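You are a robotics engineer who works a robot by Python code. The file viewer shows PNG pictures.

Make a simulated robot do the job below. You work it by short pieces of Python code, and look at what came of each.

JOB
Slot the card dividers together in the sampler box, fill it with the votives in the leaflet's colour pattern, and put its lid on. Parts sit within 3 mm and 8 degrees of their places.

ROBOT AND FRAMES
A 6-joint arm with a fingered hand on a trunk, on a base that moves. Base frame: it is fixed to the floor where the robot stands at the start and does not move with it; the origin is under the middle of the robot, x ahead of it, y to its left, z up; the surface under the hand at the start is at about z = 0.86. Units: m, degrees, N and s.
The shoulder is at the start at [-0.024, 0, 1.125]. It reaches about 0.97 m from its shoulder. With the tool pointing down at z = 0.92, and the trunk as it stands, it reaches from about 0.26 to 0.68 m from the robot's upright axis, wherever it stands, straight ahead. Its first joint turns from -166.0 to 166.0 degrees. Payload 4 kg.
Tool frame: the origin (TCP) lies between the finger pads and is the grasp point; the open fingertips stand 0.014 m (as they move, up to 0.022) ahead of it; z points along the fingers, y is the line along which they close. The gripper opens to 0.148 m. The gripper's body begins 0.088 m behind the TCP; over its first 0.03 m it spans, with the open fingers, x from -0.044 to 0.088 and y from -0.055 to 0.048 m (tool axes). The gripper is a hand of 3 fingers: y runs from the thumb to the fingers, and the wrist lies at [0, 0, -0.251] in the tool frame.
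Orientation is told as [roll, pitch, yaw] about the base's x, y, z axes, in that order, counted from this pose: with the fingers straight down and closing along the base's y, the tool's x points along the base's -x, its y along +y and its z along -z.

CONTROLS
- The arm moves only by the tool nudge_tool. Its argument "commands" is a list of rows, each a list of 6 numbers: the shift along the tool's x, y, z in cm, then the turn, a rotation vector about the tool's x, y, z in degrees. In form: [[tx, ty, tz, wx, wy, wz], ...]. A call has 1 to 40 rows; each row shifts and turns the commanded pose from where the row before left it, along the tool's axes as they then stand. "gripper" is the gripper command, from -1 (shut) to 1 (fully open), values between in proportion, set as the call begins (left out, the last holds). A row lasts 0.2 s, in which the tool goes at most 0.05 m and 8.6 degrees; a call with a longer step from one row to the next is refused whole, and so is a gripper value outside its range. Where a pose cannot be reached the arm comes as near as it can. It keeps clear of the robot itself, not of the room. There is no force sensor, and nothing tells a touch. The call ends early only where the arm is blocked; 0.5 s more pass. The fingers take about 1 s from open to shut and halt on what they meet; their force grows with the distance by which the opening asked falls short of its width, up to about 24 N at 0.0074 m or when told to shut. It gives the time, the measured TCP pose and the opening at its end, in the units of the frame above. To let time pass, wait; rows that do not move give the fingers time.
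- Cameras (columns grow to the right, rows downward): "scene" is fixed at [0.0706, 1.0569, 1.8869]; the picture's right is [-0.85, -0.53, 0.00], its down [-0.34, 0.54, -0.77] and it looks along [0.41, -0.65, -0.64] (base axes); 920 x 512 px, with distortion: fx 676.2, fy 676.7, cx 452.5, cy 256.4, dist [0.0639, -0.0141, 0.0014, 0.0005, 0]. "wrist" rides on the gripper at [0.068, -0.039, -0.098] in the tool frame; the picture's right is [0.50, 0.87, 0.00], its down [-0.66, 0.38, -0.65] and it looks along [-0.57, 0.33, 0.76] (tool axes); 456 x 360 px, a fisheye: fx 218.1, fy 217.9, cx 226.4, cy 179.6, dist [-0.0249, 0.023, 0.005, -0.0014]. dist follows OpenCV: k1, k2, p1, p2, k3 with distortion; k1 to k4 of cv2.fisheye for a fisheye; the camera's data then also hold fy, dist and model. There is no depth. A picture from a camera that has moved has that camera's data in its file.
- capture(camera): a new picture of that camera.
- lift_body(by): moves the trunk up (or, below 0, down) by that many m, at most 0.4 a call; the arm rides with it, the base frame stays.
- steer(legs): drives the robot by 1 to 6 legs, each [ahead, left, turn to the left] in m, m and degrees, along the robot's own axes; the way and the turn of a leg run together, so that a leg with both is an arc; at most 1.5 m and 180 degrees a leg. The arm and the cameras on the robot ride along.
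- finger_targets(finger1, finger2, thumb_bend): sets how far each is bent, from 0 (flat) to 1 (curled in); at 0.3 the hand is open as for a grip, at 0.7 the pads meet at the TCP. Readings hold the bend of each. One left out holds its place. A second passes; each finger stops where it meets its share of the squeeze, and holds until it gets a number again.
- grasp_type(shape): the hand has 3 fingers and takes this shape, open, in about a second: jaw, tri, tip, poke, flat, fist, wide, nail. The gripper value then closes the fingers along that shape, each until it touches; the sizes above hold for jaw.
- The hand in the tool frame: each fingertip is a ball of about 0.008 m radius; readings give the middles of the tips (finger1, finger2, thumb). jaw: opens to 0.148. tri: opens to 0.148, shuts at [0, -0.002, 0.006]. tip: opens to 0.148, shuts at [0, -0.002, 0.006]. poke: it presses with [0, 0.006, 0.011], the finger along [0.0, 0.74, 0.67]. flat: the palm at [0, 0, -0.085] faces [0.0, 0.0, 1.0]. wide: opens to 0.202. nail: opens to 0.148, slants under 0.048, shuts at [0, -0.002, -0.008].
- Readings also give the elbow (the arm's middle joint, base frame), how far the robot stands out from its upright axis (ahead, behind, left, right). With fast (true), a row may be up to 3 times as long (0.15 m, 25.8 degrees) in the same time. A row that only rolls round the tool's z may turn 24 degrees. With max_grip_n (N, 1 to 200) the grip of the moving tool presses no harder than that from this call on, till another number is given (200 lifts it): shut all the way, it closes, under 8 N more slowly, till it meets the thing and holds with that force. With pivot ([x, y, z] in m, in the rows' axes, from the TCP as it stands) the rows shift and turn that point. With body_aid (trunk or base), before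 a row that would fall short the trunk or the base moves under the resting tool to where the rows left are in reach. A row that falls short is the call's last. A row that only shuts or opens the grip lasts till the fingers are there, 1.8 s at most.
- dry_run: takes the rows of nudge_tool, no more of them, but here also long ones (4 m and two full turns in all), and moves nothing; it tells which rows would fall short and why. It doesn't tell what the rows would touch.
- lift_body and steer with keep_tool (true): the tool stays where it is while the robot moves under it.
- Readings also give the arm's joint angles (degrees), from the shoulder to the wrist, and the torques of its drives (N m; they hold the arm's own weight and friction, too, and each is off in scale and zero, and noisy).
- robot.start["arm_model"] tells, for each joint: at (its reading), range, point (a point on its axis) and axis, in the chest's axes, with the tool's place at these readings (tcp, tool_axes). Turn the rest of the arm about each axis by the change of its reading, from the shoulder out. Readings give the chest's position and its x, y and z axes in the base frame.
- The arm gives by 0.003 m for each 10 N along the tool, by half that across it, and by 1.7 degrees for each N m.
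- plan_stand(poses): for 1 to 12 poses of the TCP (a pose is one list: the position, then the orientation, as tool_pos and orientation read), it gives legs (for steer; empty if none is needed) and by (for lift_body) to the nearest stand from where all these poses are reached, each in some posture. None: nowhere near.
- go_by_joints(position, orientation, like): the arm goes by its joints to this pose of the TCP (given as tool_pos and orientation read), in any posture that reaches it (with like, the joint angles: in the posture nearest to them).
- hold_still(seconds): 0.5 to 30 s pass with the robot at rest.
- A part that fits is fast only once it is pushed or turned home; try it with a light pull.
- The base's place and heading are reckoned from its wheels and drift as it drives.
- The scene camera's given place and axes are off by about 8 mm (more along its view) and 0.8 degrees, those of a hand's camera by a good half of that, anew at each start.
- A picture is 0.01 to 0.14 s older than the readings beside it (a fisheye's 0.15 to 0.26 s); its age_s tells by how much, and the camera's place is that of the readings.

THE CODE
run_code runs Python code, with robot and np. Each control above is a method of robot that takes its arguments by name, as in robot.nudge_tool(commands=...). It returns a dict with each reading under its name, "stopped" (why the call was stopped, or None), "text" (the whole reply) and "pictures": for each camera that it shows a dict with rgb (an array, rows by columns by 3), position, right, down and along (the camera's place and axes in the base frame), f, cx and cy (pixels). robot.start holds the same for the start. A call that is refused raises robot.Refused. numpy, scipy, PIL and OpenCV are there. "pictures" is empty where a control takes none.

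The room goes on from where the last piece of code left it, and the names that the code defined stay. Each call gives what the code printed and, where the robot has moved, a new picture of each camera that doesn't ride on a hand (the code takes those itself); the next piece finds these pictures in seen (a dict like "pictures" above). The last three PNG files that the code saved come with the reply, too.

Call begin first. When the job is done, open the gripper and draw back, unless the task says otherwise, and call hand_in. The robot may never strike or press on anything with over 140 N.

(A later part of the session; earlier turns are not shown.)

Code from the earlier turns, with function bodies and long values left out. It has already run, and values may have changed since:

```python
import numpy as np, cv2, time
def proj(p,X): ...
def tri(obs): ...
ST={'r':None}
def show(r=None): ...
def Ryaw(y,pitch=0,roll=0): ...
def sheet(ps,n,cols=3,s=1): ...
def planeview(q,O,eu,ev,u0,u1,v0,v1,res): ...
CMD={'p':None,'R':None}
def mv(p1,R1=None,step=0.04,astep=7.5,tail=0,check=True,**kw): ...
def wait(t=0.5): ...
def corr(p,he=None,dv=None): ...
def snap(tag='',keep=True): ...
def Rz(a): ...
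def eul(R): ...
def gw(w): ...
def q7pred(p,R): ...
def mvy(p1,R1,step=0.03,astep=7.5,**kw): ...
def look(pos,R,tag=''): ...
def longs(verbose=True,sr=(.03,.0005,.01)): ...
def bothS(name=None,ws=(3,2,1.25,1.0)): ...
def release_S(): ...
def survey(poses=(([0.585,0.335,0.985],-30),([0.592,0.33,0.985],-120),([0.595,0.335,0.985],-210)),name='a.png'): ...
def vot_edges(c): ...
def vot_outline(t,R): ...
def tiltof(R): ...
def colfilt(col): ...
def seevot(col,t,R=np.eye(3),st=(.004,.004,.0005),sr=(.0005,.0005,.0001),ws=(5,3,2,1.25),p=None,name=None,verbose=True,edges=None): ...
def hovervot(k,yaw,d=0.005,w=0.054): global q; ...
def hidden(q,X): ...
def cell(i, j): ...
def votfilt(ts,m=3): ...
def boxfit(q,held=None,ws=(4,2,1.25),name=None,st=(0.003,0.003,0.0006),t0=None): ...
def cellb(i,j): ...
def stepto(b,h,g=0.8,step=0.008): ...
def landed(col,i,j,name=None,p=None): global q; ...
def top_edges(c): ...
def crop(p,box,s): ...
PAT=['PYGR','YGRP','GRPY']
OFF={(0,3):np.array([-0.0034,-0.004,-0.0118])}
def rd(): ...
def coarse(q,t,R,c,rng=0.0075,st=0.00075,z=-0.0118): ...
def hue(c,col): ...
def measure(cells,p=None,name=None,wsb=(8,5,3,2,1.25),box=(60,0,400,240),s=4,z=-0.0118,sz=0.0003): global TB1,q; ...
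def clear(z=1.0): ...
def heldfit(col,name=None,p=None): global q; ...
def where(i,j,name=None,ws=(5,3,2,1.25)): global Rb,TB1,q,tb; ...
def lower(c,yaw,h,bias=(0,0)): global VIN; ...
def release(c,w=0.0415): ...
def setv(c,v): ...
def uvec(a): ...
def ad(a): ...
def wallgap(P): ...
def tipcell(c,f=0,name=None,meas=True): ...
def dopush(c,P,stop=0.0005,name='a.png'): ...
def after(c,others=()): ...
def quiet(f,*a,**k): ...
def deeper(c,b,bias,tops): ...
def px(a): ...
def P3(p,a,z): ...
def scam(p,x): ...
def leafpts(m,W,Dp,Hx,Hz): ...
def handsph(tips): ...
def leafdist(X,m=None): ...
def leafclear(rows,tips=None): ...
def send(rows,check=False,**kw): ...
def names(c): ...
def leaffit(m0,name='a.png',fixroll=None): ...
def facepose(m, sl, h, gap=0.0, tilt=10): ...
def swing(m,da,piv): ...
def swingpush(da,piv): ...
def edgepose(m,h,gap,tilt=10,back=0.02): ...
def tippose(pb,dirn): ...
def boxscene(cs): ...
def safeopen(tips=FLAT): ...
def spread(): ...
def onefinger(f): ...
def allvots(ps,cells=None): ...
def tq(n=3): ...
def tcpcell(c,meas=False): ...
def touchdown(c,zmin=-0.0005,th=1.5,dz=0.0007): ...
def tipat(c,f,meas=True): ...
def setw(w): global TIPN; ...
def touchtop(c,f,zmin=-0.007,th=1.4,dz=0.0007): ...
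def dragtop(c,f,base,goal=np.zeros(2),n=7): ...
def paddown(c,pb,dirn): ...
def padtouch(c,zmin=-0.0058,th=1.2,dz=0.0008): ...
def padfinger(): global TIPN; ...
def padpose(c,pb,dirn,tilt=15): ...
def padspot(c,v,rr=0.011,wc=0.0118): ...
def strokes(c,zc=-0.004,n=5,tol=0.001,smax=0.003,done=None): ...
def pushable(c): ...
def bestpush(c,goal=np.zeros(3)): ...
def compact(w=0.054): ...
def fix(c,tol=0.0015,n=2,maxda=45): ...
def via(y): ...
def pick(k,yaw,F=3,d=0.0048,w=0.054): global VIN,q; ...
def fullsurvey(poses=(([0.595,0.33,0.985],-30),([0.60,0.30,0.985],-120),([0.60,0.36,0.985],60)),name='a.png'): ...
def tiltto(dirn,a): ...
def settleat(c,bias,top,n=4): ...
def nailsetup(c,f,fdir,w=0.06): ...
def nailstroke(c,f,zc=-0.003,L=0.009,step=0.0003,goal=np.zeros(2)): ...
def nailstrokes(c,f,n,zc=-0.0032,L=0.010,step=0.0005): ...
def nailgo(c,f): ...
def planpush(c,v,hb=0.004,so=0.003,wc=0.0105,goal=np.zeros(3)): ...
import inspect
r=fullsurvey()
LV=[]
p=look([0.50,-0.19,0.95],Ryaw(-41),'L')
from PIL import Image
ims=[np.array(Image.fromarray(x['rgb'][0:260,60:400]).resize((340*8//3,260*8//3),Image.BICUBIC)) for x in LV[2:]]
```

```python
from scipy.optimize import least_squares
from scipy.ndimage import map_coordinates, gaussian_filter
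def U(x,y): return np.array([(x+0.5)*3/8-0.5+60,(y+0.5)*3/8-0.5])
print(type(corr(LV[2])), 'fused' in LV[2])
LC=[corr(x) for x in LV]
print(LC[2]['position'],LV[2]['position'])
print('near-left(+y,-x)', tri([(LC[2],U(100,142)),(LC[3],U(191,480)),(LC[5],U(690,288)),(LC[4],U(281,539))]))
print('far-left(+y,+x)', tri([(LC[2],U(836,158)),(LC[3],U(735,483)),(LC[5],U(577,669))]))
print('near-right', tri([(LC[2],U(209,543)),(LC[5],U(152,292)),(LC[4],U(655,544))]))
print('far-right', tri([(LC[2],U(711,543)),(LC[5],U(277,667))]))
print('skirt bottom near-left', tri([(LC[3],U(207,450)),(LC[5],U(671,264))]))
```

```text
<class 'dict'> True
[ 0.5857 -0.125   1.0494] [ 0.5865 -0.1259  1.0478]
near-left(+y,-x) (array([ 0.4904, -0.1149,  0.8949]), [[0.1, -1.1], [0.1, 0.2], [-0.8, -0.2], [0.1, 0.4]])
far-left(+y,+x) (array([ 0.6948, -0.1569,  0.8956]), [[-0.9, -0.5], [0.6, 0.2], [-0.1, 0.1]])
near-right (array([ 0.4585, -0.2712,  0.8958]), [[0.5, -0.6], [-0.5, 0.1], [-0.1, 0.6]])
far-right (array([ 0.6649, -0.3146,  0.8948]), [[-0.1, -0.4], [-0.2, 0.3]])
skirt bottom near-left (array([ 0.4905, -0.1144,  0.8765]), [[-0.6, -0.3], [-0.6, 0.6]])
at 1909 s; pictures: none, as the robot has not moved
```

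```python
def edgefind(q,P,T,w,gmin=5):
    if '_g' not in q: q['_g']=gaussian_filter(q['rgb'].astype(float),(0.6,0.6,0))
    uv=proj(q,P); uv2=proj(q,P+T*0.001)
    t=uv2-uv; t/=np.linalg.norm(t,axis=1,keepdims=True); n=np.c_[-t[:,1],t[:,0]]
    s=np.arange(-w-1,w+1.01,0.25)
    out=np.full(uv.shape,np.nan)
    for i in range(len(uv)):
        if not(3<uv[i,0]<452 and 3<uv[i,1]<356) or np.hypot(uv[i,0]-226.4,uv[i,1]-179.6)>225: continue
        pr=0
        for k in (-1,0,1):
            pts=uv[i]+s[:,None]*n[i]+k*t[i]
            pr=pr+np.stack([map_coordinates(q['_g'][...,c],[pts[:,1],pts[:,0]],order=3,prefilter=False) for c in range(3)],1)/3
        g=np.linalg.norm(pr[4:]-pr[:-4],axis=1); ss=s[2:-2]
        m=(np.abs(ss)<=w); j=np.argmax(np.where(m,g,-1))
        if g[j]<gmin or j==0 or j==len(g)-1 or g[j]<g[j-1] or g[j]<g[j+1]: continue
        d=0.5*(g[j-1]-g[j+1])/(g[j-1]-2*g[j]+g[j+1]-1e-9)
        out[i]=uv[i]+(ss[j]+0.25*d)*n[i]
    return out,n
def rectpts(a,b,z,n=14,m=0.06):
    u=np.linspace(-1+m,1-m,n); P=[];T=[];S=[]
    for k,(sx,sy) in enumerate([(1,0),(0,1),(-1,0),(0,-1)]):
        for v in u:
            if sx: P.append([sx*a,v*b,z]);T.append([0,1,0])
            else: P.append([v*a,sy*b,z]);T.append([1,0,0])
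            S.append(k)
    return np.array(P),np.array(T,float),np.array(S)
# lid frame: x short side, y long side (as the box)
def lidmodel(x,q):
    cx,cy,cz,yaw,a,b,fa,fb,h=x[:9]
    Rm=Rz(yaw); t=np.array([cx,cy,cz]); c=Rm.T@(q['position']-t)
    P1,T1,S1=rectpts(a,b,0); P2,T2,S2=rectpts(a-fa,b-fb,0); P3,T3,S3=rectpts(a,b,-h)
    vis=np.array([c[0]>a+0.03,c[1]>b+0.03,c[0]<-a-0.03,c[1]<-b-0.03])
    k1=np.abs(P1[:,1])>0.012; k2=np.abs(P2[:,1])>0.012; k3=vis[S3]
    # inner edge: only near sides (where the thickness is hidden)
    P=np.vstack([P1,P2,P3]);T=np.vstack([T1,T2,T3]);K=np.r_[k1,k2,k3]
    return P@Rm.T+t,T@Rm.T,K
print(Rz(90).round(2))
x=np.array([0.5771,-0.2144,0.8953,78.4,0.080,0.105,0.018,0.018,0.0187]); xs=np.zeros((len(LC),3))
for w in (4,2.5,1.5):
    obs=[]
    for i,q_ in enumerate(LC):
        P,T,K=lidmodel(x,q_); e,n=edgefind(q_,P-xs[i],T,w); K=K&np.isfinite(e[:,0]); obs.append((K,e,n))
    def res(v):
        o=[]
        for i,q_ in enumerate(LC):
            K,e,n=obs[i]; P,T,_=lidmodel(v,q_); d=v[9+3*i:12+3*i]
            o.append(((proj(q_,P[K]-d)-e[K])*n[K]).sum(1)/0.3); o.append(d/0.0006)
        return np.concatenate(o)
    so=least_squares(res,np.r_[x,xs.ravel()],loss='soft_l1',x_scale=np.r_[[1e-3]*3,1,[1e-3]*5,[1e-3]*xs.size])
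    x=so.x[:9]; xs=so.x[9:].reshape(-1,3); print(x.round(4), np.median(np.abs(so.fun))*0.3)
print((xs*1000).round(1)); LID=x.copy()
def lidview(q,z,a=0.03,b=0.05,res=0.0002):
    Rm=Rz(LID[3]); return planeview(q,np.array([LID[0],LID[1],z]),Rm[:,1],Rm[:,0],-b,b,-a,a,res)
ims=[np.array(Image.fromarray(LV[i]['rgb'][y:y+50,x_:x_+90]).resize((900,500),Image.BICUBIC)) for i,x_,y in [(2,192,120),(3,190,208),(4,198,80),(5,172,182)]]
Image.fromarray(np.vstack([np.hstack(ims[:2]),np.hstack(ims[2:])])).save('a.png')
```

```text
[[ 0. -1.  0.]
 [ 1.  0.  0.]
 [ 0.  0.  1.]]
[ 0.5769 -0.2143  0.895  78.2983  0.0805  0.1053  0.0182  0.0183  0.0201] 0.09724665332068995
[ 0.5768 -0.2143  0.8951 78.2989  0.0805  0.1053  0.0182  0.0182  0.02  ] 0.09741192129481292
[ 0.5768 -0.2143  0.8951 78.3025  0.0805  0.1053  0.0182  0.0182  0.0199] 0.09782004171053497
[[ 0.8 -0.5 -0.3]
 [-0.6  0.  -0.4]
 [-0.1  0.3 -0.4]
 [ 0.7 -0.   0.2]
 [ 0.   0.3  1. ]
 [-0.5 -0.1  0.2]]
at 1909 s; pictures: a.png
```

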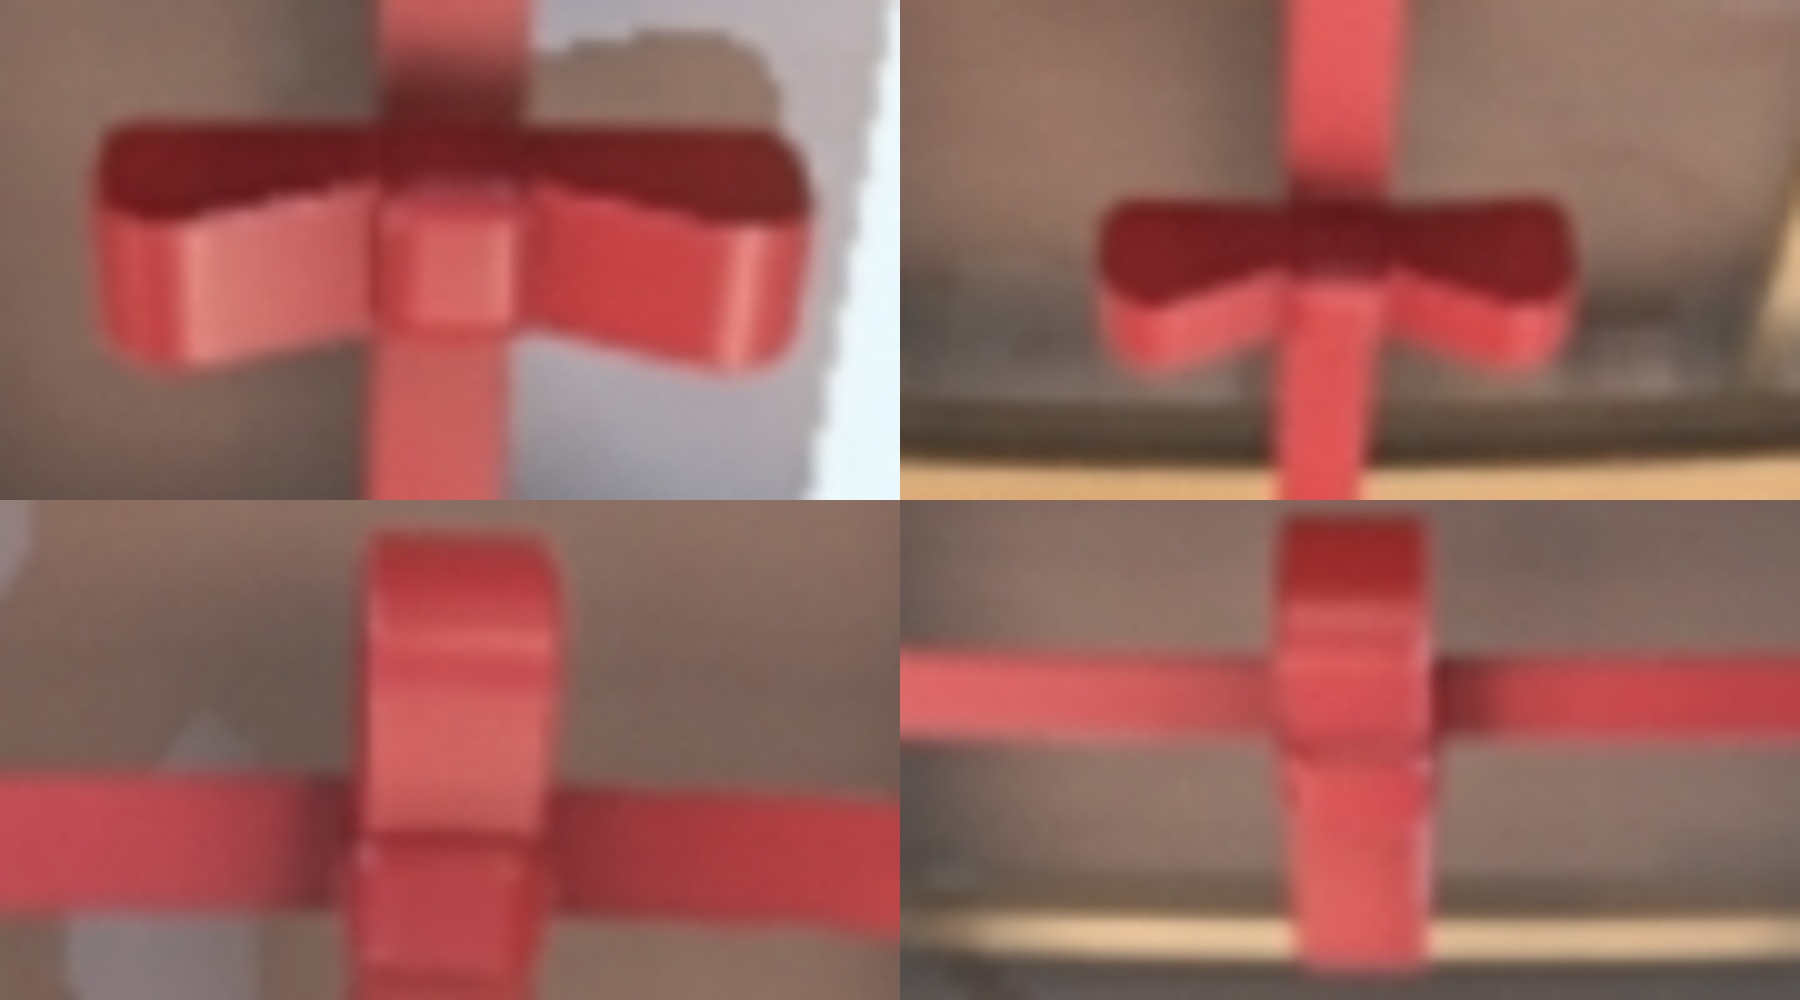

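```python
from PIL import ImageDraw
Rm=Rz(LID[3]); O=LID[:3].copy()
def sh(i):
    q_=dict(LC[i]); q_['position']=LC[i]['position']+xs[i]; return q_
def pv(q_,O,eu,ev,u0,u1,v0,v1,res=0.0001):
    us=np.arange(u0,u1,res); vs=np.arange(v1,v0,-res)
    P=O+us[None,:,None]*eu+vs[:,None,None]*ev
    uv=proj(q_,P.reshape(-1,3)).reshape(len(vs),len(us),2).astype(np.float32)
    import cv2
    im=cv2.remap(q_['rgb'],uv[...,0],uv[...,1],cv2.INTER_CUBIC)
    I=Image.fromarray(im); d=ImageDraw.Draw(I)
    for u in np.arange(np.ceil(u0/0.005)*0.005,u1,0.005):
        for v in np.arange(np.ceil(v0/0.005)*0.005,v1,0.005):
            a,b=(u-u0)/res,(v1-v)/res; r_=3 if (abs(u)<1e-6 or abs(v)<1e-6) else 1.5
            d.ellipse([a-r_,b-r_,a+r_,b+r_],fill=(0,255,255))
    return np.array(I)
ez=np.array([0,0,1.])
a1=pv(sh(3),O+Rm[:,0]*0.007,Rm[:,1],ez,-0.04,0.04,-0.01,0.035)
a2=pv(sh(2),O+Rm[:,0]*0.007,Rm[:,1],ez,-0.04,0.04,-0.01,0.035)
a3=pv(sh(4),O+ez*0.018,Rm[:,1],Rm[:,0],-0.04,0.04,-0.0225,0.0225)
a4=pv(sh(5),O+ez*0.018,Rm[:,1],Rm[:,0],-0.04,0.04,-0.0225,0.0225)
h=min(a.shape[0] for a in (a1,a2,a3,a4))
Image.fromarray(np.vstack([np.hstack([a1[:h],a2[:h]]),np.hstack([a3[:h],a4[:h]])])).save('a.png')
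```

```text
at 1909 s; pictures: a.png
```

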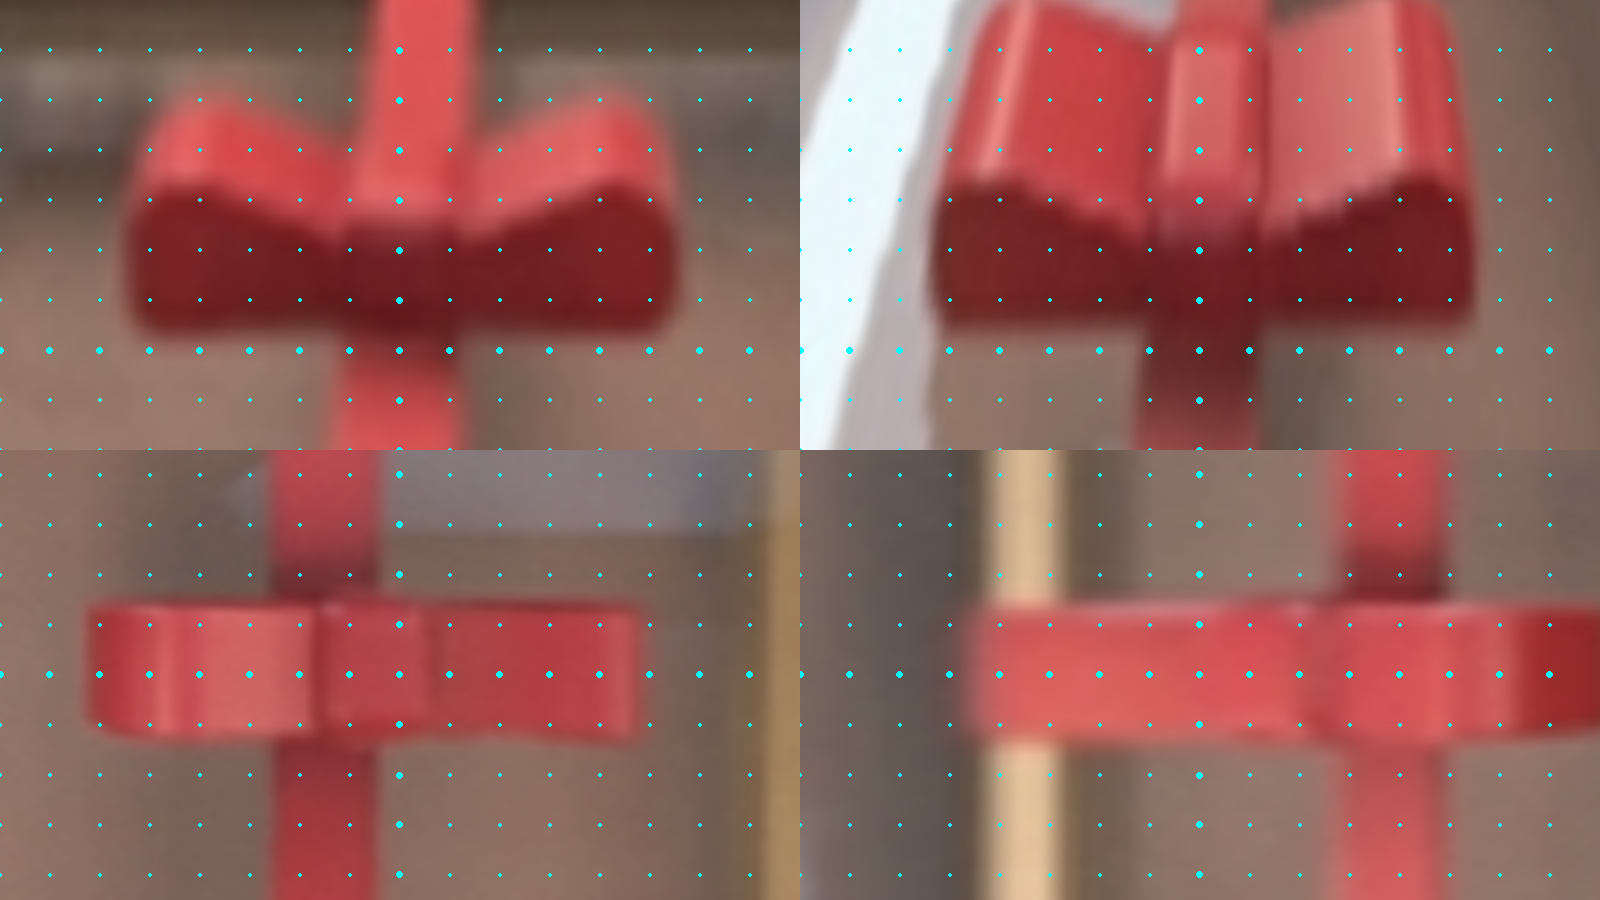

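```python
PSI=LID[3]-90
Rm=Rz(LID[3])
G=LID[:3]+Rm[:,0]*0.00475
mv([0.54,-0.2,0.985],Ryaw(-30))
compact(0.054)
mv([G[0],G[1],0.95],Ryaw(PSI))
for w in (0.022,0.040):
    setw(w); print(w,ST['r']['gripper_width'],ST['r']['fingertips'],ST['r']['bend'])
mv([G[0],G[1],0.935],Ryaw(PSI))
def lidedges(c,inner=True):
    a,b,fa,fb,h=LID[4:9]
    P1,T1,S1=rectpts(a,b,0,n=22,m=0.04); P2,T2,S2=rectpts(a-fa,b-fb,0,n=18,m=0.05)
    k1=np.abs(P1[:,1])>0.011; k2=np.abs(P2[:,1])>0.011
    return np.vstack([P1[k1],P2[k2]]),np.vstack([T1[k1],T2[k2]])
from scipy.spatial.transform import Rotation as Rot
def lidfit(q_,t0,Rm0,ws=(5,3,1.5),st=(0.003,0.003,0.002),sr=(1.5,1.5,2),name=None,mask=None):
    P0,T0=lidedges(None); v=np.zeros(6); sg=np.r_[st,np.radians(sr)]
    def pose(v): return t0+v[:3], Rot.from_rotvec(v[3:]).as_matrix()@Rm0
    for w in ws:
        t,R_=pose(v); P=P0@R_.T+t; e,n=edgefind(q_,P,T0@R_.T,w,gmin=4); K=np.isfinite(e[:,0])
        for i in np.where(K)[0]:
            cs=[q_['_g'][int(round(np.clip(e[i,1]+s*n[i,1],0,359))),int(round(np.clip(e[i,0]+s*n[i,0],0,455)))] for s in (-3,3)]
            tan=[(c[0]>c[1]*1.08 and c[1]>c[2]*1.2 and c[0]>110) for c in cs]
            if not any(tan): K[i]=False
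            if mask is not None and mask(e[i]): K[i]=False
        def res(v):
            t,R_=pose(v); return np.r_[((proj(q_,P0[K]@R_.T+t)-e[K])*n[K]).sum(1)/0.25, v/sg]
        so=least_squares(res,v,loss='cauchy',x_scale=sg); v=so.x
    t,R_=pose(v); rr=np.abs(so.fun[:-6])*0.25
    sd=np.sqrt(np.diag(np.linalg.inv(so.jac.T@so.jac)))
    print('lid',t.round(4),Rot.from_matrix(R_).as_euler('xyz',degrees=True).round(2),K.sum(),np.median(rr).round(2),(sd[:3]*1000).round(2),np.degrees(sd[3:]).round(2))
    if name:
        S=4; I=Image.fromarray(q_['rgb']).resize((456*S,360*S),Image.BICUBIC); d=ImageDraw.Draw(I)
        a,b,fa,fb,h=LID[4:9]
        for (aa,bb) in ((a,b),(a-fa,b-fb)):
            Pp,_,Ss=rectpts(aa,bb,0,n=30,m=0); uv=(proj(q_,Pp@R_.T+t)+0.5)*S
            for k in range(4): d.line([tuple(z) for z in uv[Ss==k]],fill=(0,255,255))
        for z in (e[K]+0.5)*S: d.ellipse([z[0]-2,z[1]-2,z[0]+2,z[1]+2],fill=(255,0,255))
        I.crop((0,0,456*S,320*S)).save(name)
    return t,R_
wait(); p=corr(snap('L')); tl,Rl=lidfit(p,LID[:3],Rm,name='a.png')
print('lid in tool', (p['tR'].T@(tl-p['tp'])*1000).round(1), p['tp'], eul(p['tR']))
```

```text
0.022 0.0214 [[0.0165, 0.0092, 0.0069], [-0.0163, 0.0093, 0.0063], [-0.0003, -0.0185, 0.0057]] [0.64, 0.64, 0.64]
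0.04 0.0392 [[0.0244, 0.0136, 0.0055], [-0.0242, 0.0136, 0.0057], [0.0008, -0.0284, 0.0057]] [0.59, 0.59, 0.6]
lid [ 0.5763 -0.2138  0.8951] [-0.08  0.02 78.26] 100 0.12 [0.06 0.09 0.09] [0.12 0.08 0.05]
lid in tool [-3.6 -6.  36.4] [ 0.5739 -0.2072  0.9315] [179.8513   0.0802 167.7752]
at 1918 s; pictures: scene, a.png
```

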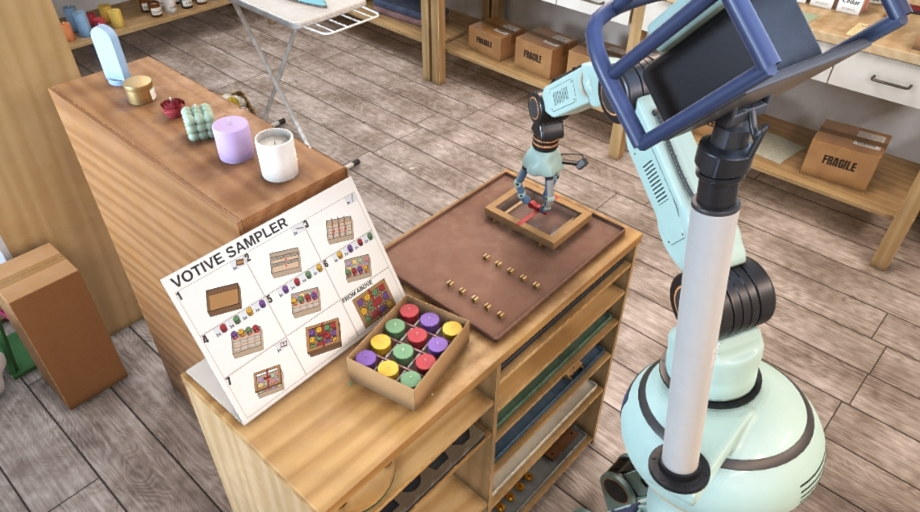

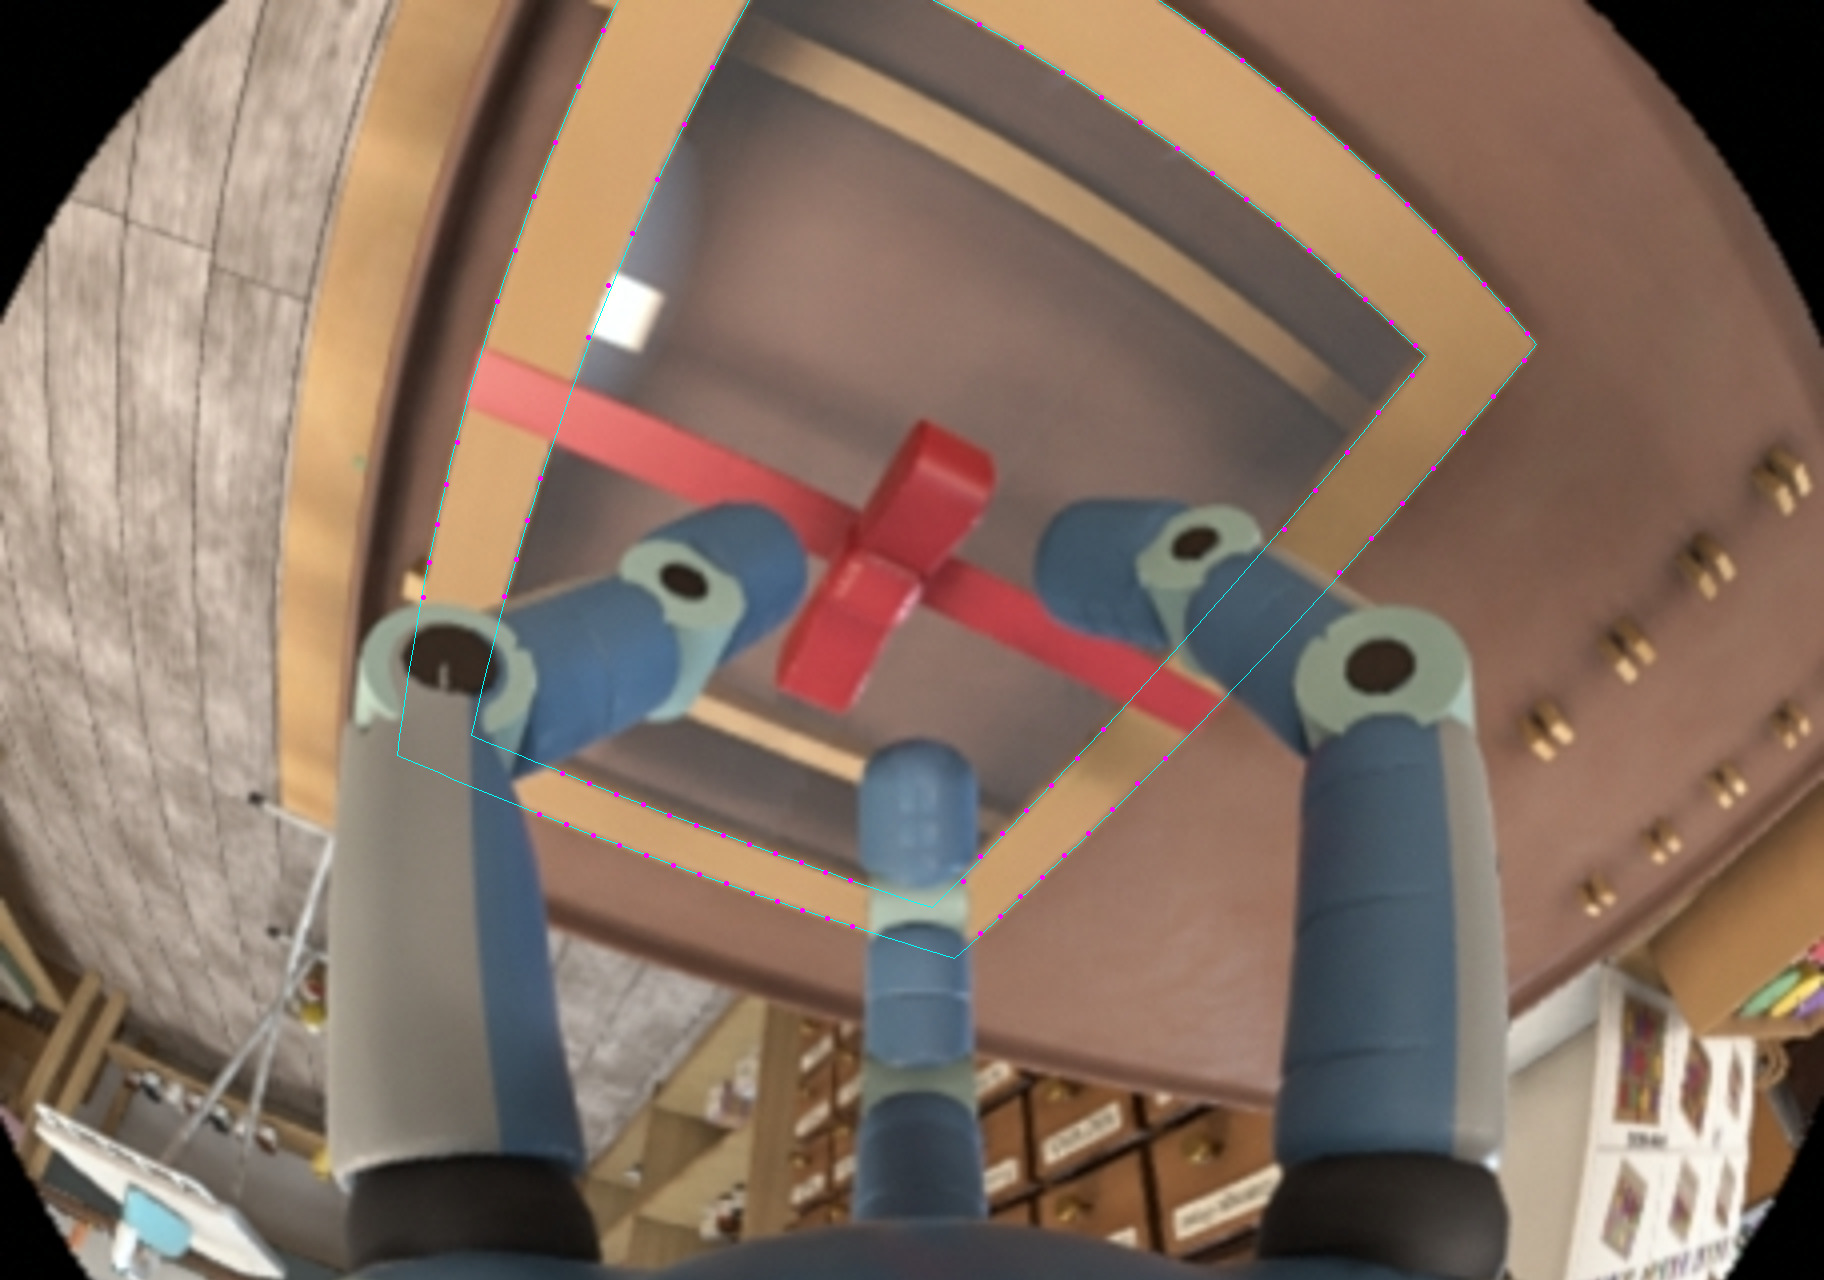

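```python
def lidnow(name=None,t0=None,R0_=None):
    global tl,Rl
    wait(); p=corr(snap('L')); tl,Rl=lidfit(p,tl if t0 is None else t0,Rl if R0_ is None else R0_,name=name)
    lit=p['tR'].T@(tl-p['tp']); 
    return p,lit
def lidservo(tg,name=None):
    p,lit=quiet(lidnow)
    d=p['tR']@(lit-np.array(tg))
    ya=np.degrees(np.arctan2(Rl[1,0],Rl[0,0])); ty=np.degrees(np.arctan2(p['tR'][1,1],p['tR'][0,1]))
    dy=(ya-ty+90)%180-90
    mv(CMD[0]+d, Rz(dy)@CMD[1]) if abs(dy)>0.3 else mv(CMD[0]+d)
    p,lit=quiet(lidnow,name)
    print('lid in tool',(lit*1000).round(1),'dyaw was',round(dy,2),'tq',np.round(tq(),2),'lid',tl.round(4))
    return lit
print(CMD)
for z in (0.030,0.022,0.019,0.0178):
    lit=lidservo([0,-0.00475,z],name='a.png')
```

```text
{'p': array([ 0.5778, -0.2097,  0.935 ]), 'R': array([[-0.9792,  0.2027, -0.    ],
       [ 0.2027,  0.9792, -0.    ],
       [-0.    ,  0.    , -1.    ]])}
lid [ 0.5763 -0.2138  0.895 ] [-0.09  0.02 78.26] 100 0.13 [0.06 0.09 0.09] [0.13 0.08 0.06]
Traceback (most recent call last):
  File "code170", line 17, in <module>
    lit=lidservo([0,-0.00475,z],name='a.png')
  File "code170", line 11, in lidservo
    mv(CMD[0]+d, Rz(dy)@CMD[1]) if abs(dy)>0.3 else mv(CMD[0]+d)
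       ~~~^^^
KeyError: 0
at 1918 s; pictures: scene
```

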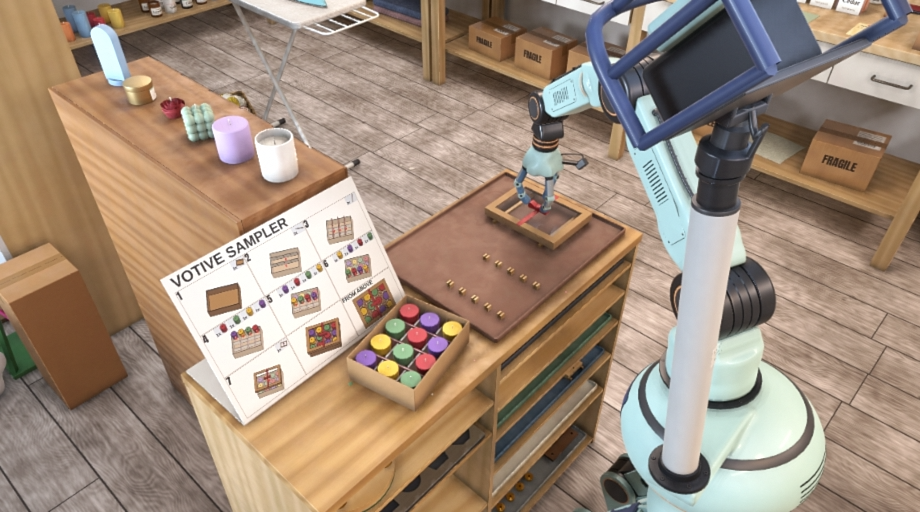

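```python
def lidservo(tg,name=None):
    p,lit=quiet(lidnow)
    d=p['tR']@(lit-np.array(tg))
    ya=np.degrees(np.arctan2(Rl[1,0],Rl[0,0])); ty=np.degrees(np.arctan2(p['tR'][1,1],p['tR'][0,1]))
    dy=(ya-ty+90)%180-90
    mv(CMD['p']+d, Rz(dy)@CMD['R']) if abs(dy)>0.3 else mv(CMD['p']+d)
    p,lit=quiet(lidnow,name)
    print('lid in tool',(lit*1000).round(1),'dyaw was',round(dy,2),'tq',np.round(tq(),2),'lid',tl.round(4))
    return lit
for z in (0.030,0.022,0.019,0.0178):
    lit=lidservo([0,-0.00475,z],name='a.png')
```

```text
lid [ 0.5763 -0.2138  0.895 ] [-0.09  0.01 78.26] 100 0.12 [0.06 0.09 0.09] [0.13 0.08 0.05]
lid [ 0.5767 -0.2143  0.8954] [-0.13  0.11 78.22] 97 0.12 [0.07 0.09 0.1 ] [0.12 0.09 0.06]
Traceback (most recent call last):
  File "code171", line 11, in <module>
    lit=lidservo([0,-0.00475,z],name='a.png')
  File "code171", line 8, in lidservo
    print('lid in tool',(lit*1000).round(1),'dyaw was',round(dy,2),'tq',np.round(tq(),2),'lid',tl.round(4))
                                                                        ~~~~~~~~^^^^^^^^
ValueError: setting an array element with a sequence. The requested array has an inhomogeneous shape after 1 dimensions. The detected shape was (2,) + inhomogeneous part.
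at 1921 s; pictures: scene, a.png
```

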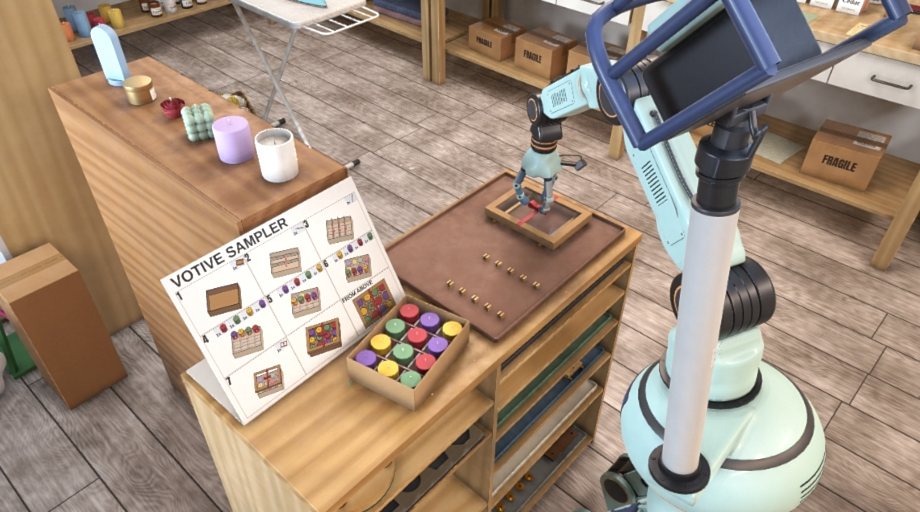

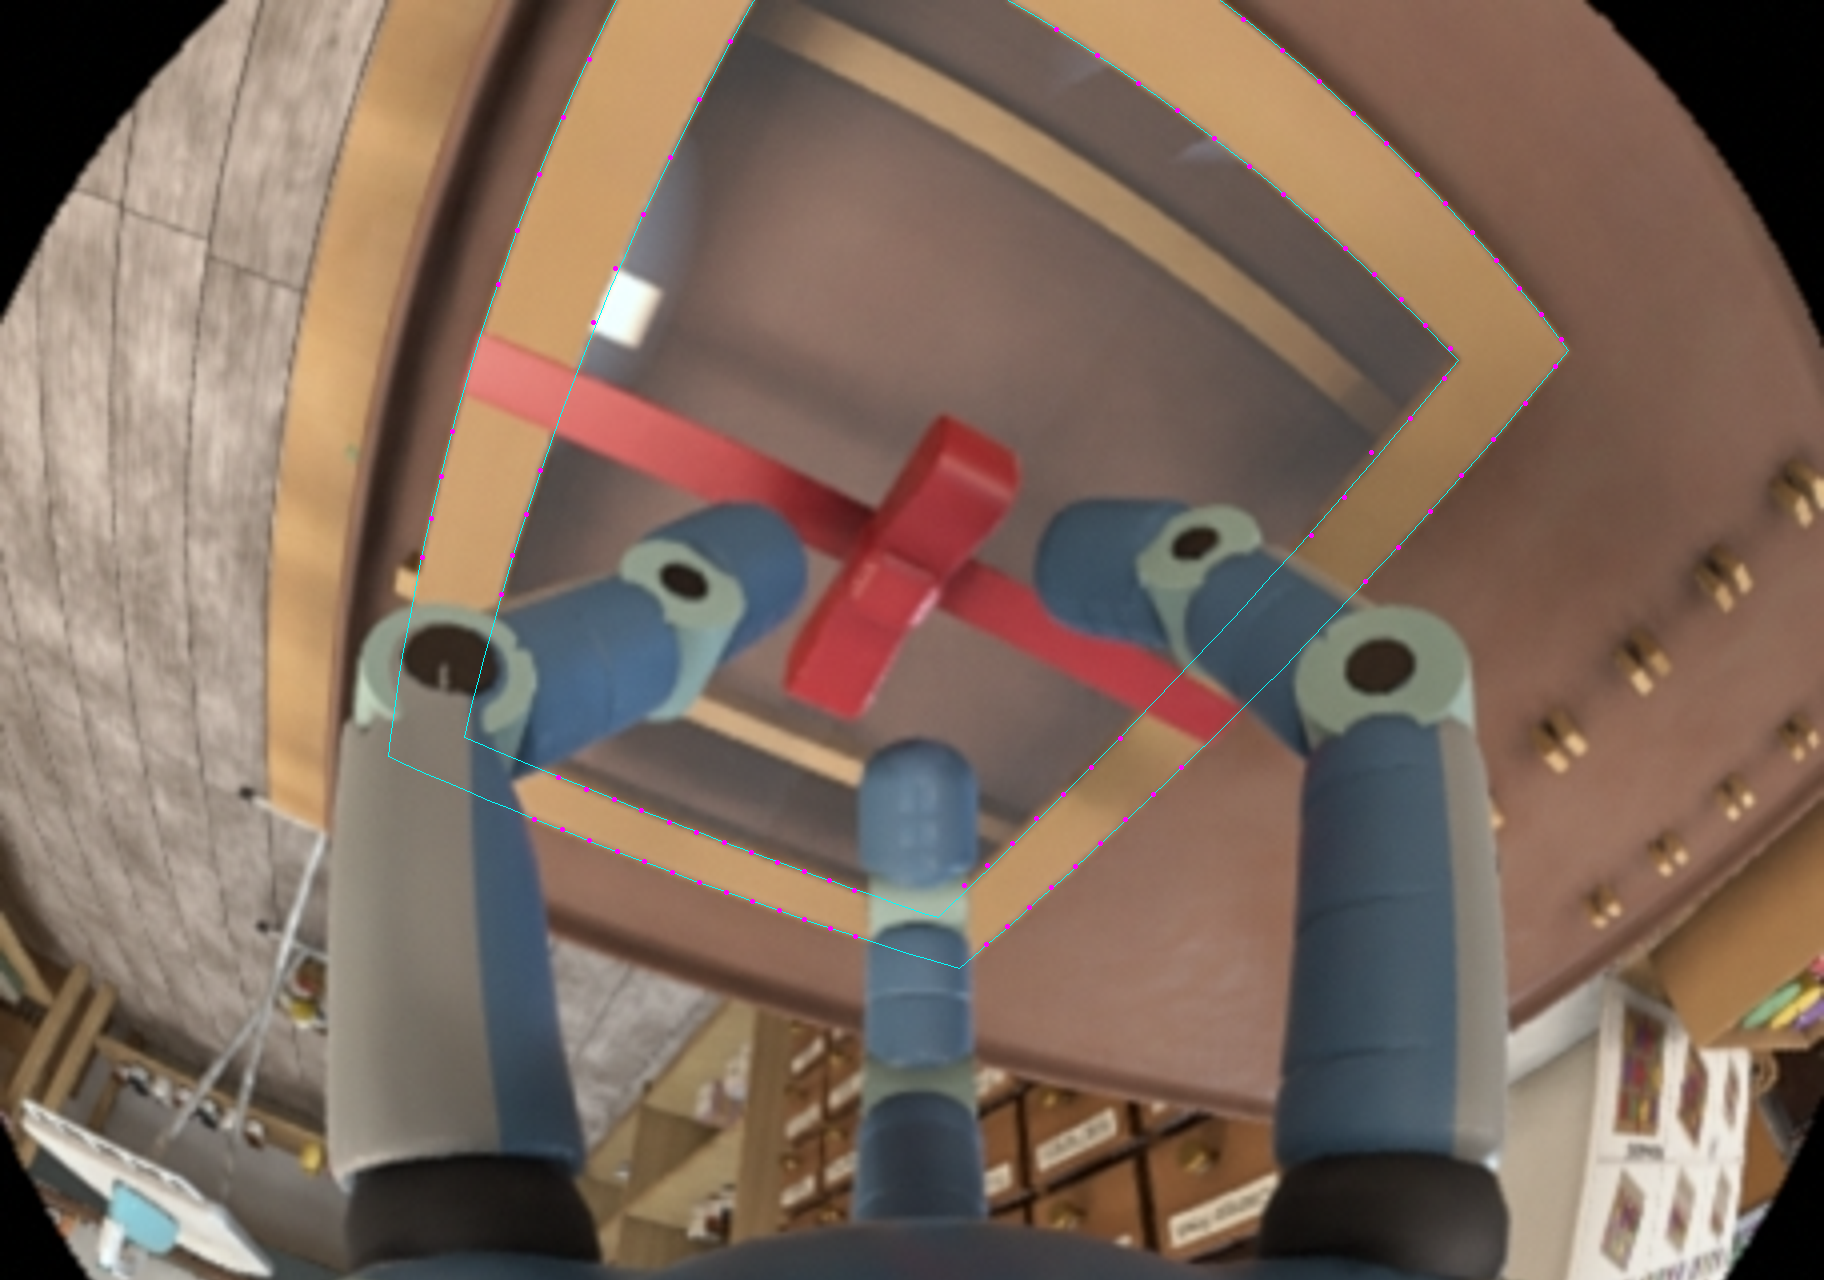

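```python
print(tq())
def lidservo(tg,name=None):
    p,lit=lidnow()
    d=p['tR']@(lit-np.array(tg))
    ya=np.degrees(np.arctan2(Rl[1,0],Rl[0,0])); ty=np.degrees(np.arctan2(p['tR'][1,1],p['tR'][0,1]))
    dy=(ya-ty+90)%180-90
    mv(CMD['p']+d, Rz(dy)@CMD['R']) if abs(dy)>0.3 else mv(CMD['p']+d)
    p,lit=lidnow(name)
    print('   lid in tool',(lit*1000).round(1),'dyaw was',round(dy,2),'tq',tq())
    return lit
for z in (0.022,0.019,0.0175):
    lit=lidservo([0,-0.00475,z],name='a.png')
```

```text
(np.float64(-31.128333333333337), array([[  1.13, -22.09,  -0.9 ,  -6.23,  -0.07,  -0.06,   0.14],
       [  0.89, -21.45,  -1.09,  -6.54,  -0.06,  -0.04,   0.12],
       [  1.14, -21.36,  -1.29,  -6.22,  -0.09,  -0.04,   0.08]]))
lid [ 0.5768 -0.2143  0.8953] [-0.15  0.05 78.22] 96 0.11 [0.07 0.08 0.1 ] [0.13 0.09 0.06]
lid [ 0.5766 -0.2131  0.8958] [-0.12  0.09 78.3 ] 94 0.15 [0.07 0.1  0.11] [0.14 0.09 0.06]
   lid in tool [-1.  -4.5 21.1] dyaw was -0.33 tq (np.float64(-31.07166666666667), array([[  0.73, -21.98,  -1.03,  -5.83,  -0.08,  -0.04,   0.08],
       [  0.91, -21.67,  -1.34,  -6.14,  -0.04,  -0.09,   0.11],
       [  0.99, -21.98,  -0.77,  -6.42,  -0.09,  -0.02,   0.14]]))
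lid [ 0.5766 -0.2131  0.8958] [-0.13  0.11 78.27] 94 0.14 [0.07 0.1  0.1 ] [0.14 0.09 0.06]
lid [ 0.577  -0.2142  0.895 ] [-0.1   0.16 78.28] 95 0.13 [0.07 0.1  0.11] [0.14 0.09 0.06]
   lid in tool [-0.3 -5.2 20. ] dyaw was 0.18 tq (np.float64(-31.163333333333338), array([[  0.95, -22.31,  -1.45,  -6.  ,  -0.11,  -0.04,   0.1 ],
       [  1.05, -21.62,  -0.62,  -6.15,  -0.08,   0.  ,   0.12],
       [  1.17, -21.72,  -1.38,  -6.41,  -0.1 ,  -0.06,   0.15]]))
lid [ 0.577  -0.2142  0.895 ] [-0.08  0.18 78.28] 93 0.13 [0.07 0.1  0.11] [0.13 0.09 0.06]
lid [ 0.5764 -0.2133  0.8956] [-0.07  0.12 78.22] 93 0.12 [0.07 0.09 0.1 ] [0.12 0.09 0.06]
   lid in tool [-0.  -3.5 16.8] dyaw was 0.2 tq (np.float64(-31.141666666666666), array([[  1.13, -22.21,  -1.14,  -6.17,  -0.09,  -0.02,   0.07],
       [  0.95, -21.98,  -0.9 ,  -6.25,  -0.03,  -0.06,   0.16],
       [  0.87, -21.92,  -1.09,  -5.79,  -0.12,  -0.02,   0.08]]))
at 1930 s; pictures: scene, a.png
```

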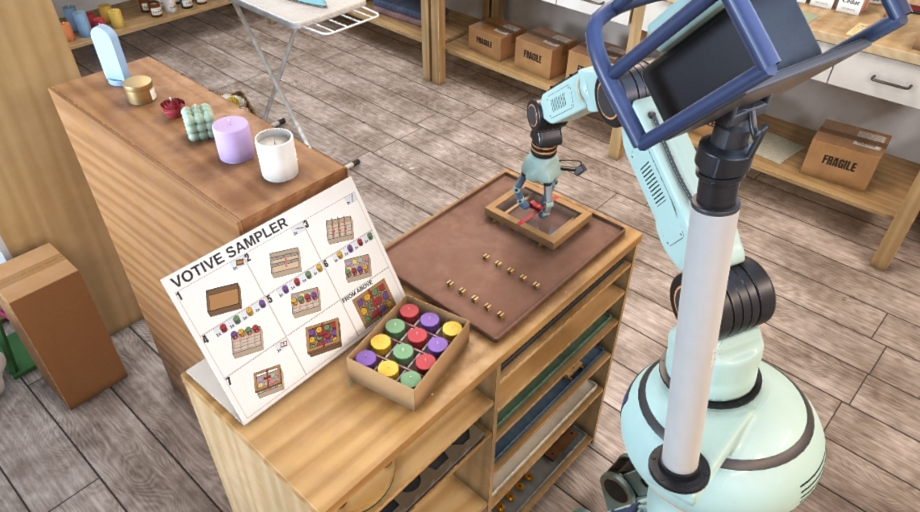

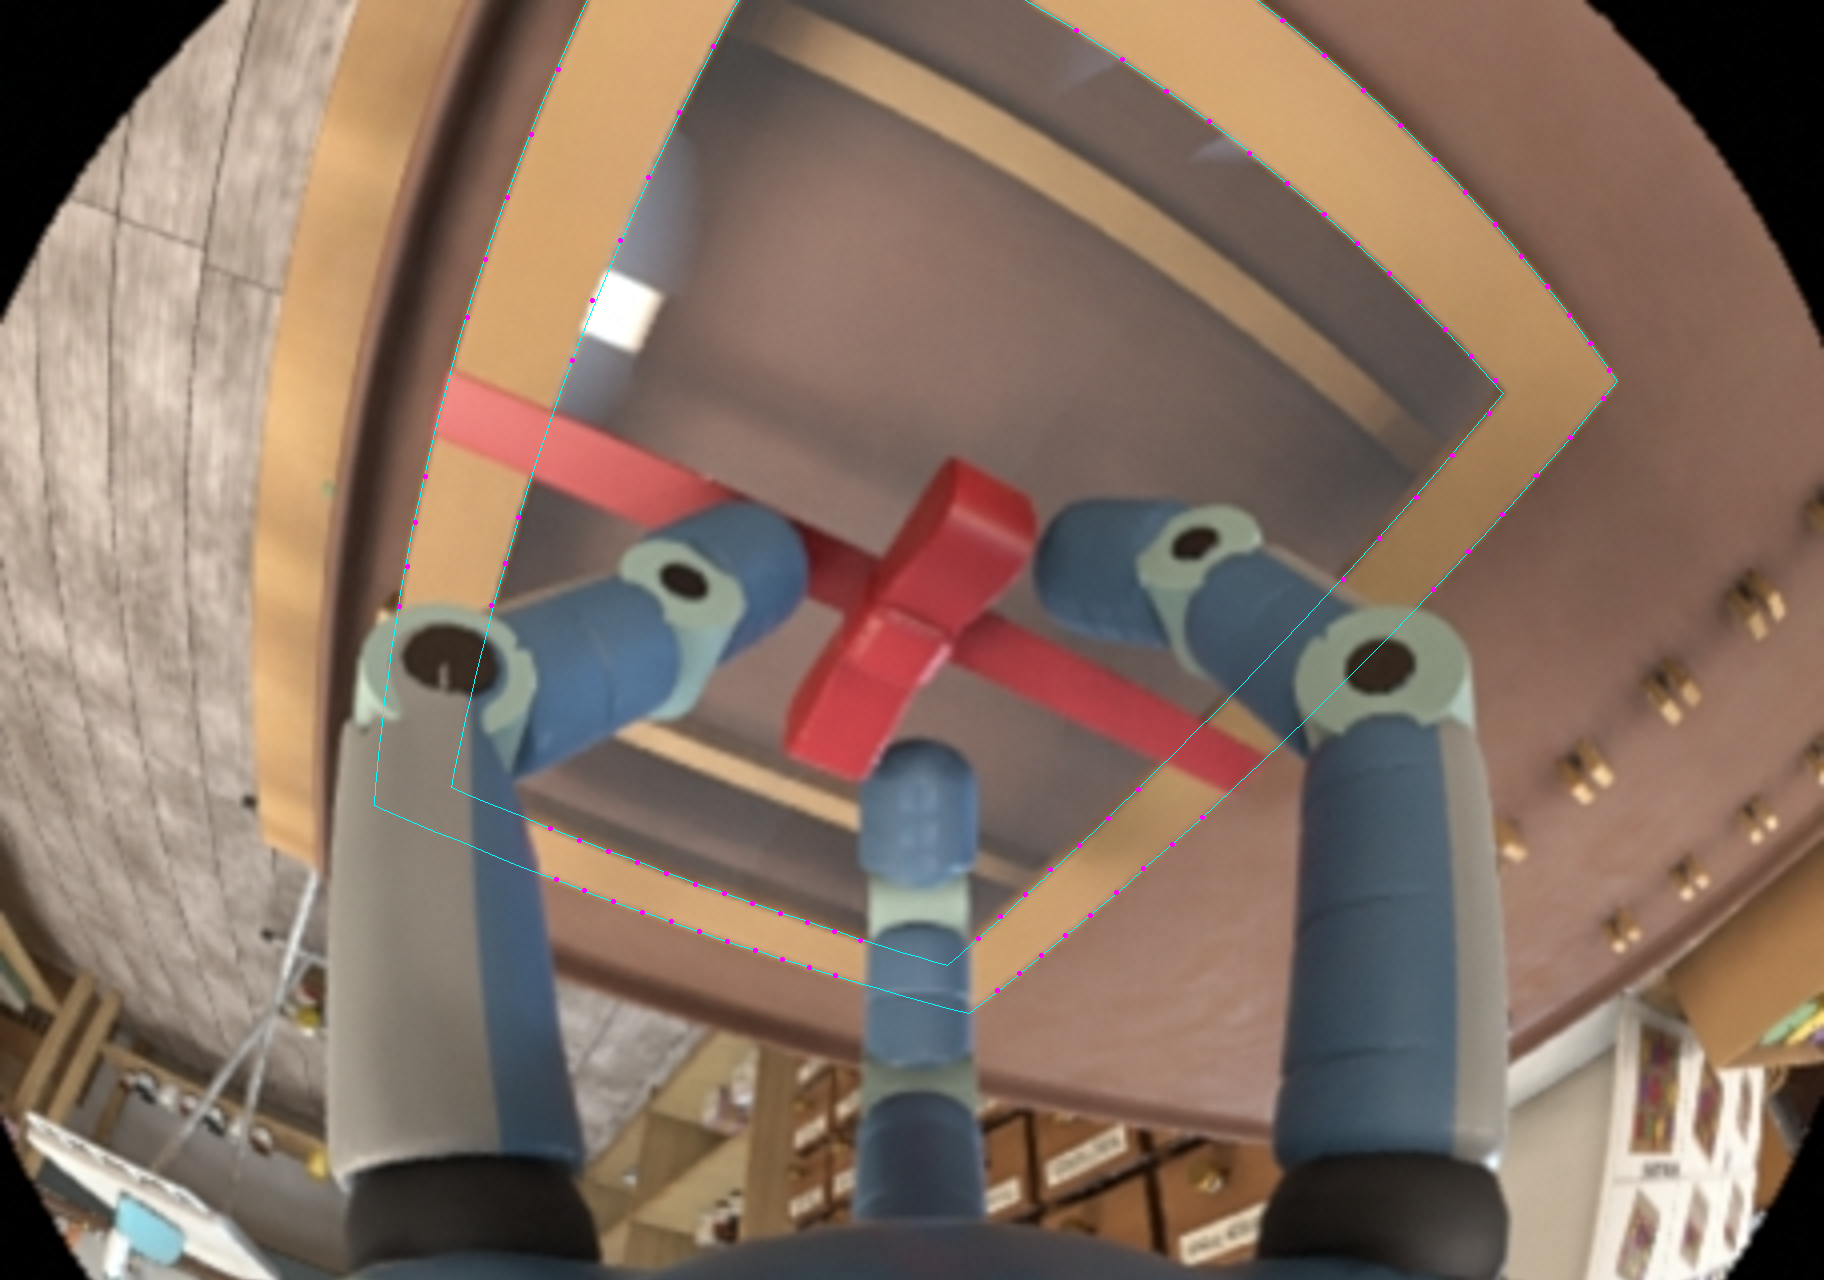

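```python
t0q=tq(4)[0]
for k in range(4):
    mv(CMD['p']+np.array([0,0,-0.0006])+ (p['tR']@np.array([0,0.0008,0]) if k==0 else 0))
    p,lit=lidnow(); t1=tq(4)[0]
    print('   ',(lit*1000).round(1),round(t1-t0q,2),ST['r']['bend'])
    if t1-t0q>0.7 or lit[2]<0.0148: break
```

```text
lid [ 0.5762 -0.2143  0.8952] [-0.05  0.15 78.23] 93 0.12 [0.07 0.08 0.1 ] [0.12 0.08 0.05]
    [ 0.9 -4.5 16.3] -0.17 [0.59, 0.59, 0.6]
lid [ 0.5769 -0.2143  0.8953] [-0.14  0.11 78.28] 93 0.14 [0.07 0.1  0.1 ] [0.13 0.08 0.06]
    [ 0.2 -5.1 16.4] -0.1 [0.59, 0.59, 0.6]
lid [ 0.577  -0.2139  0.8944] [-0.1   0.15 78.27] 93 0.12 [0.06 0.11 0.08] [0.13 0.08 0.06]
    [ 0.2 -5.1 15.3] -0.13 [0.59, 0.59, 0.6]
lid [ 0.5764 -0.2143  0.8954] [-0.09  0.07 78.3 ] 91 0.14 [0.08 0.1  0.1 ] [0.14 0.09 0.06]
    [ 0.7 -5.9 14.7] 0.99 [0.59, 0.59, 0.6]
at 1941 s; pictures: scene
```

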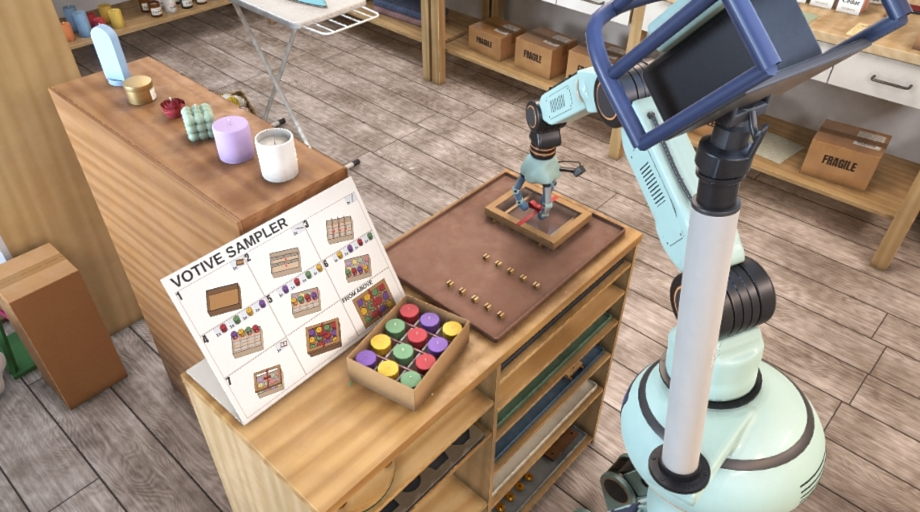

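```python
mv(CMD['p']+np.array([0,0,0.0006])+p['tR']@np.array([0.0005,-0.0008,0]))
p,lit=lidnow(); print((lit*1000).round(1), round(tq(4)[0]-t0q,2))
send([[0]*6]*3,gripper=-1,max_grip_n=6); wait()
p,lit=lidnow('a.png'); print((lit*1000).round(1), round(tq(4)[0]-t0q,2)); show(); print(ST['r']['fingertips'])
```

```text
lid [ 0.5762 -0.2132  0.8944] [-0.06  0.18 78.22] 93 0.11 [0.07 0.1  0.09] [0.12 0.08 0.06]
[ 0.1 -5.2 14.7] -0.05
lid [ 0.5708 -0.2141  0.8951] [-0.11  0.11 79.4 ] 95 0.11 [0.07 0.14 0.09] [0.17 0.08 0.05]
[ 4.9 -5.9 14.5] -0.37
t 1948.0 pos [0.5774, -0.2089, 0.9101] ori [0.0, -0.1, -11.9] w 0.0165 bend [0.68, 0.7, 0.64] q [26.6, 41.1, 0.0, 80.9, 4.5, 51.1, -118.5]
[[0.0125, 0.0068, 0.0041], [-0.0065, 0.0062, 0.006], [0.0003, -0.0202, 0.0059]]
at 1948 s; pictures: scene, a.png
```

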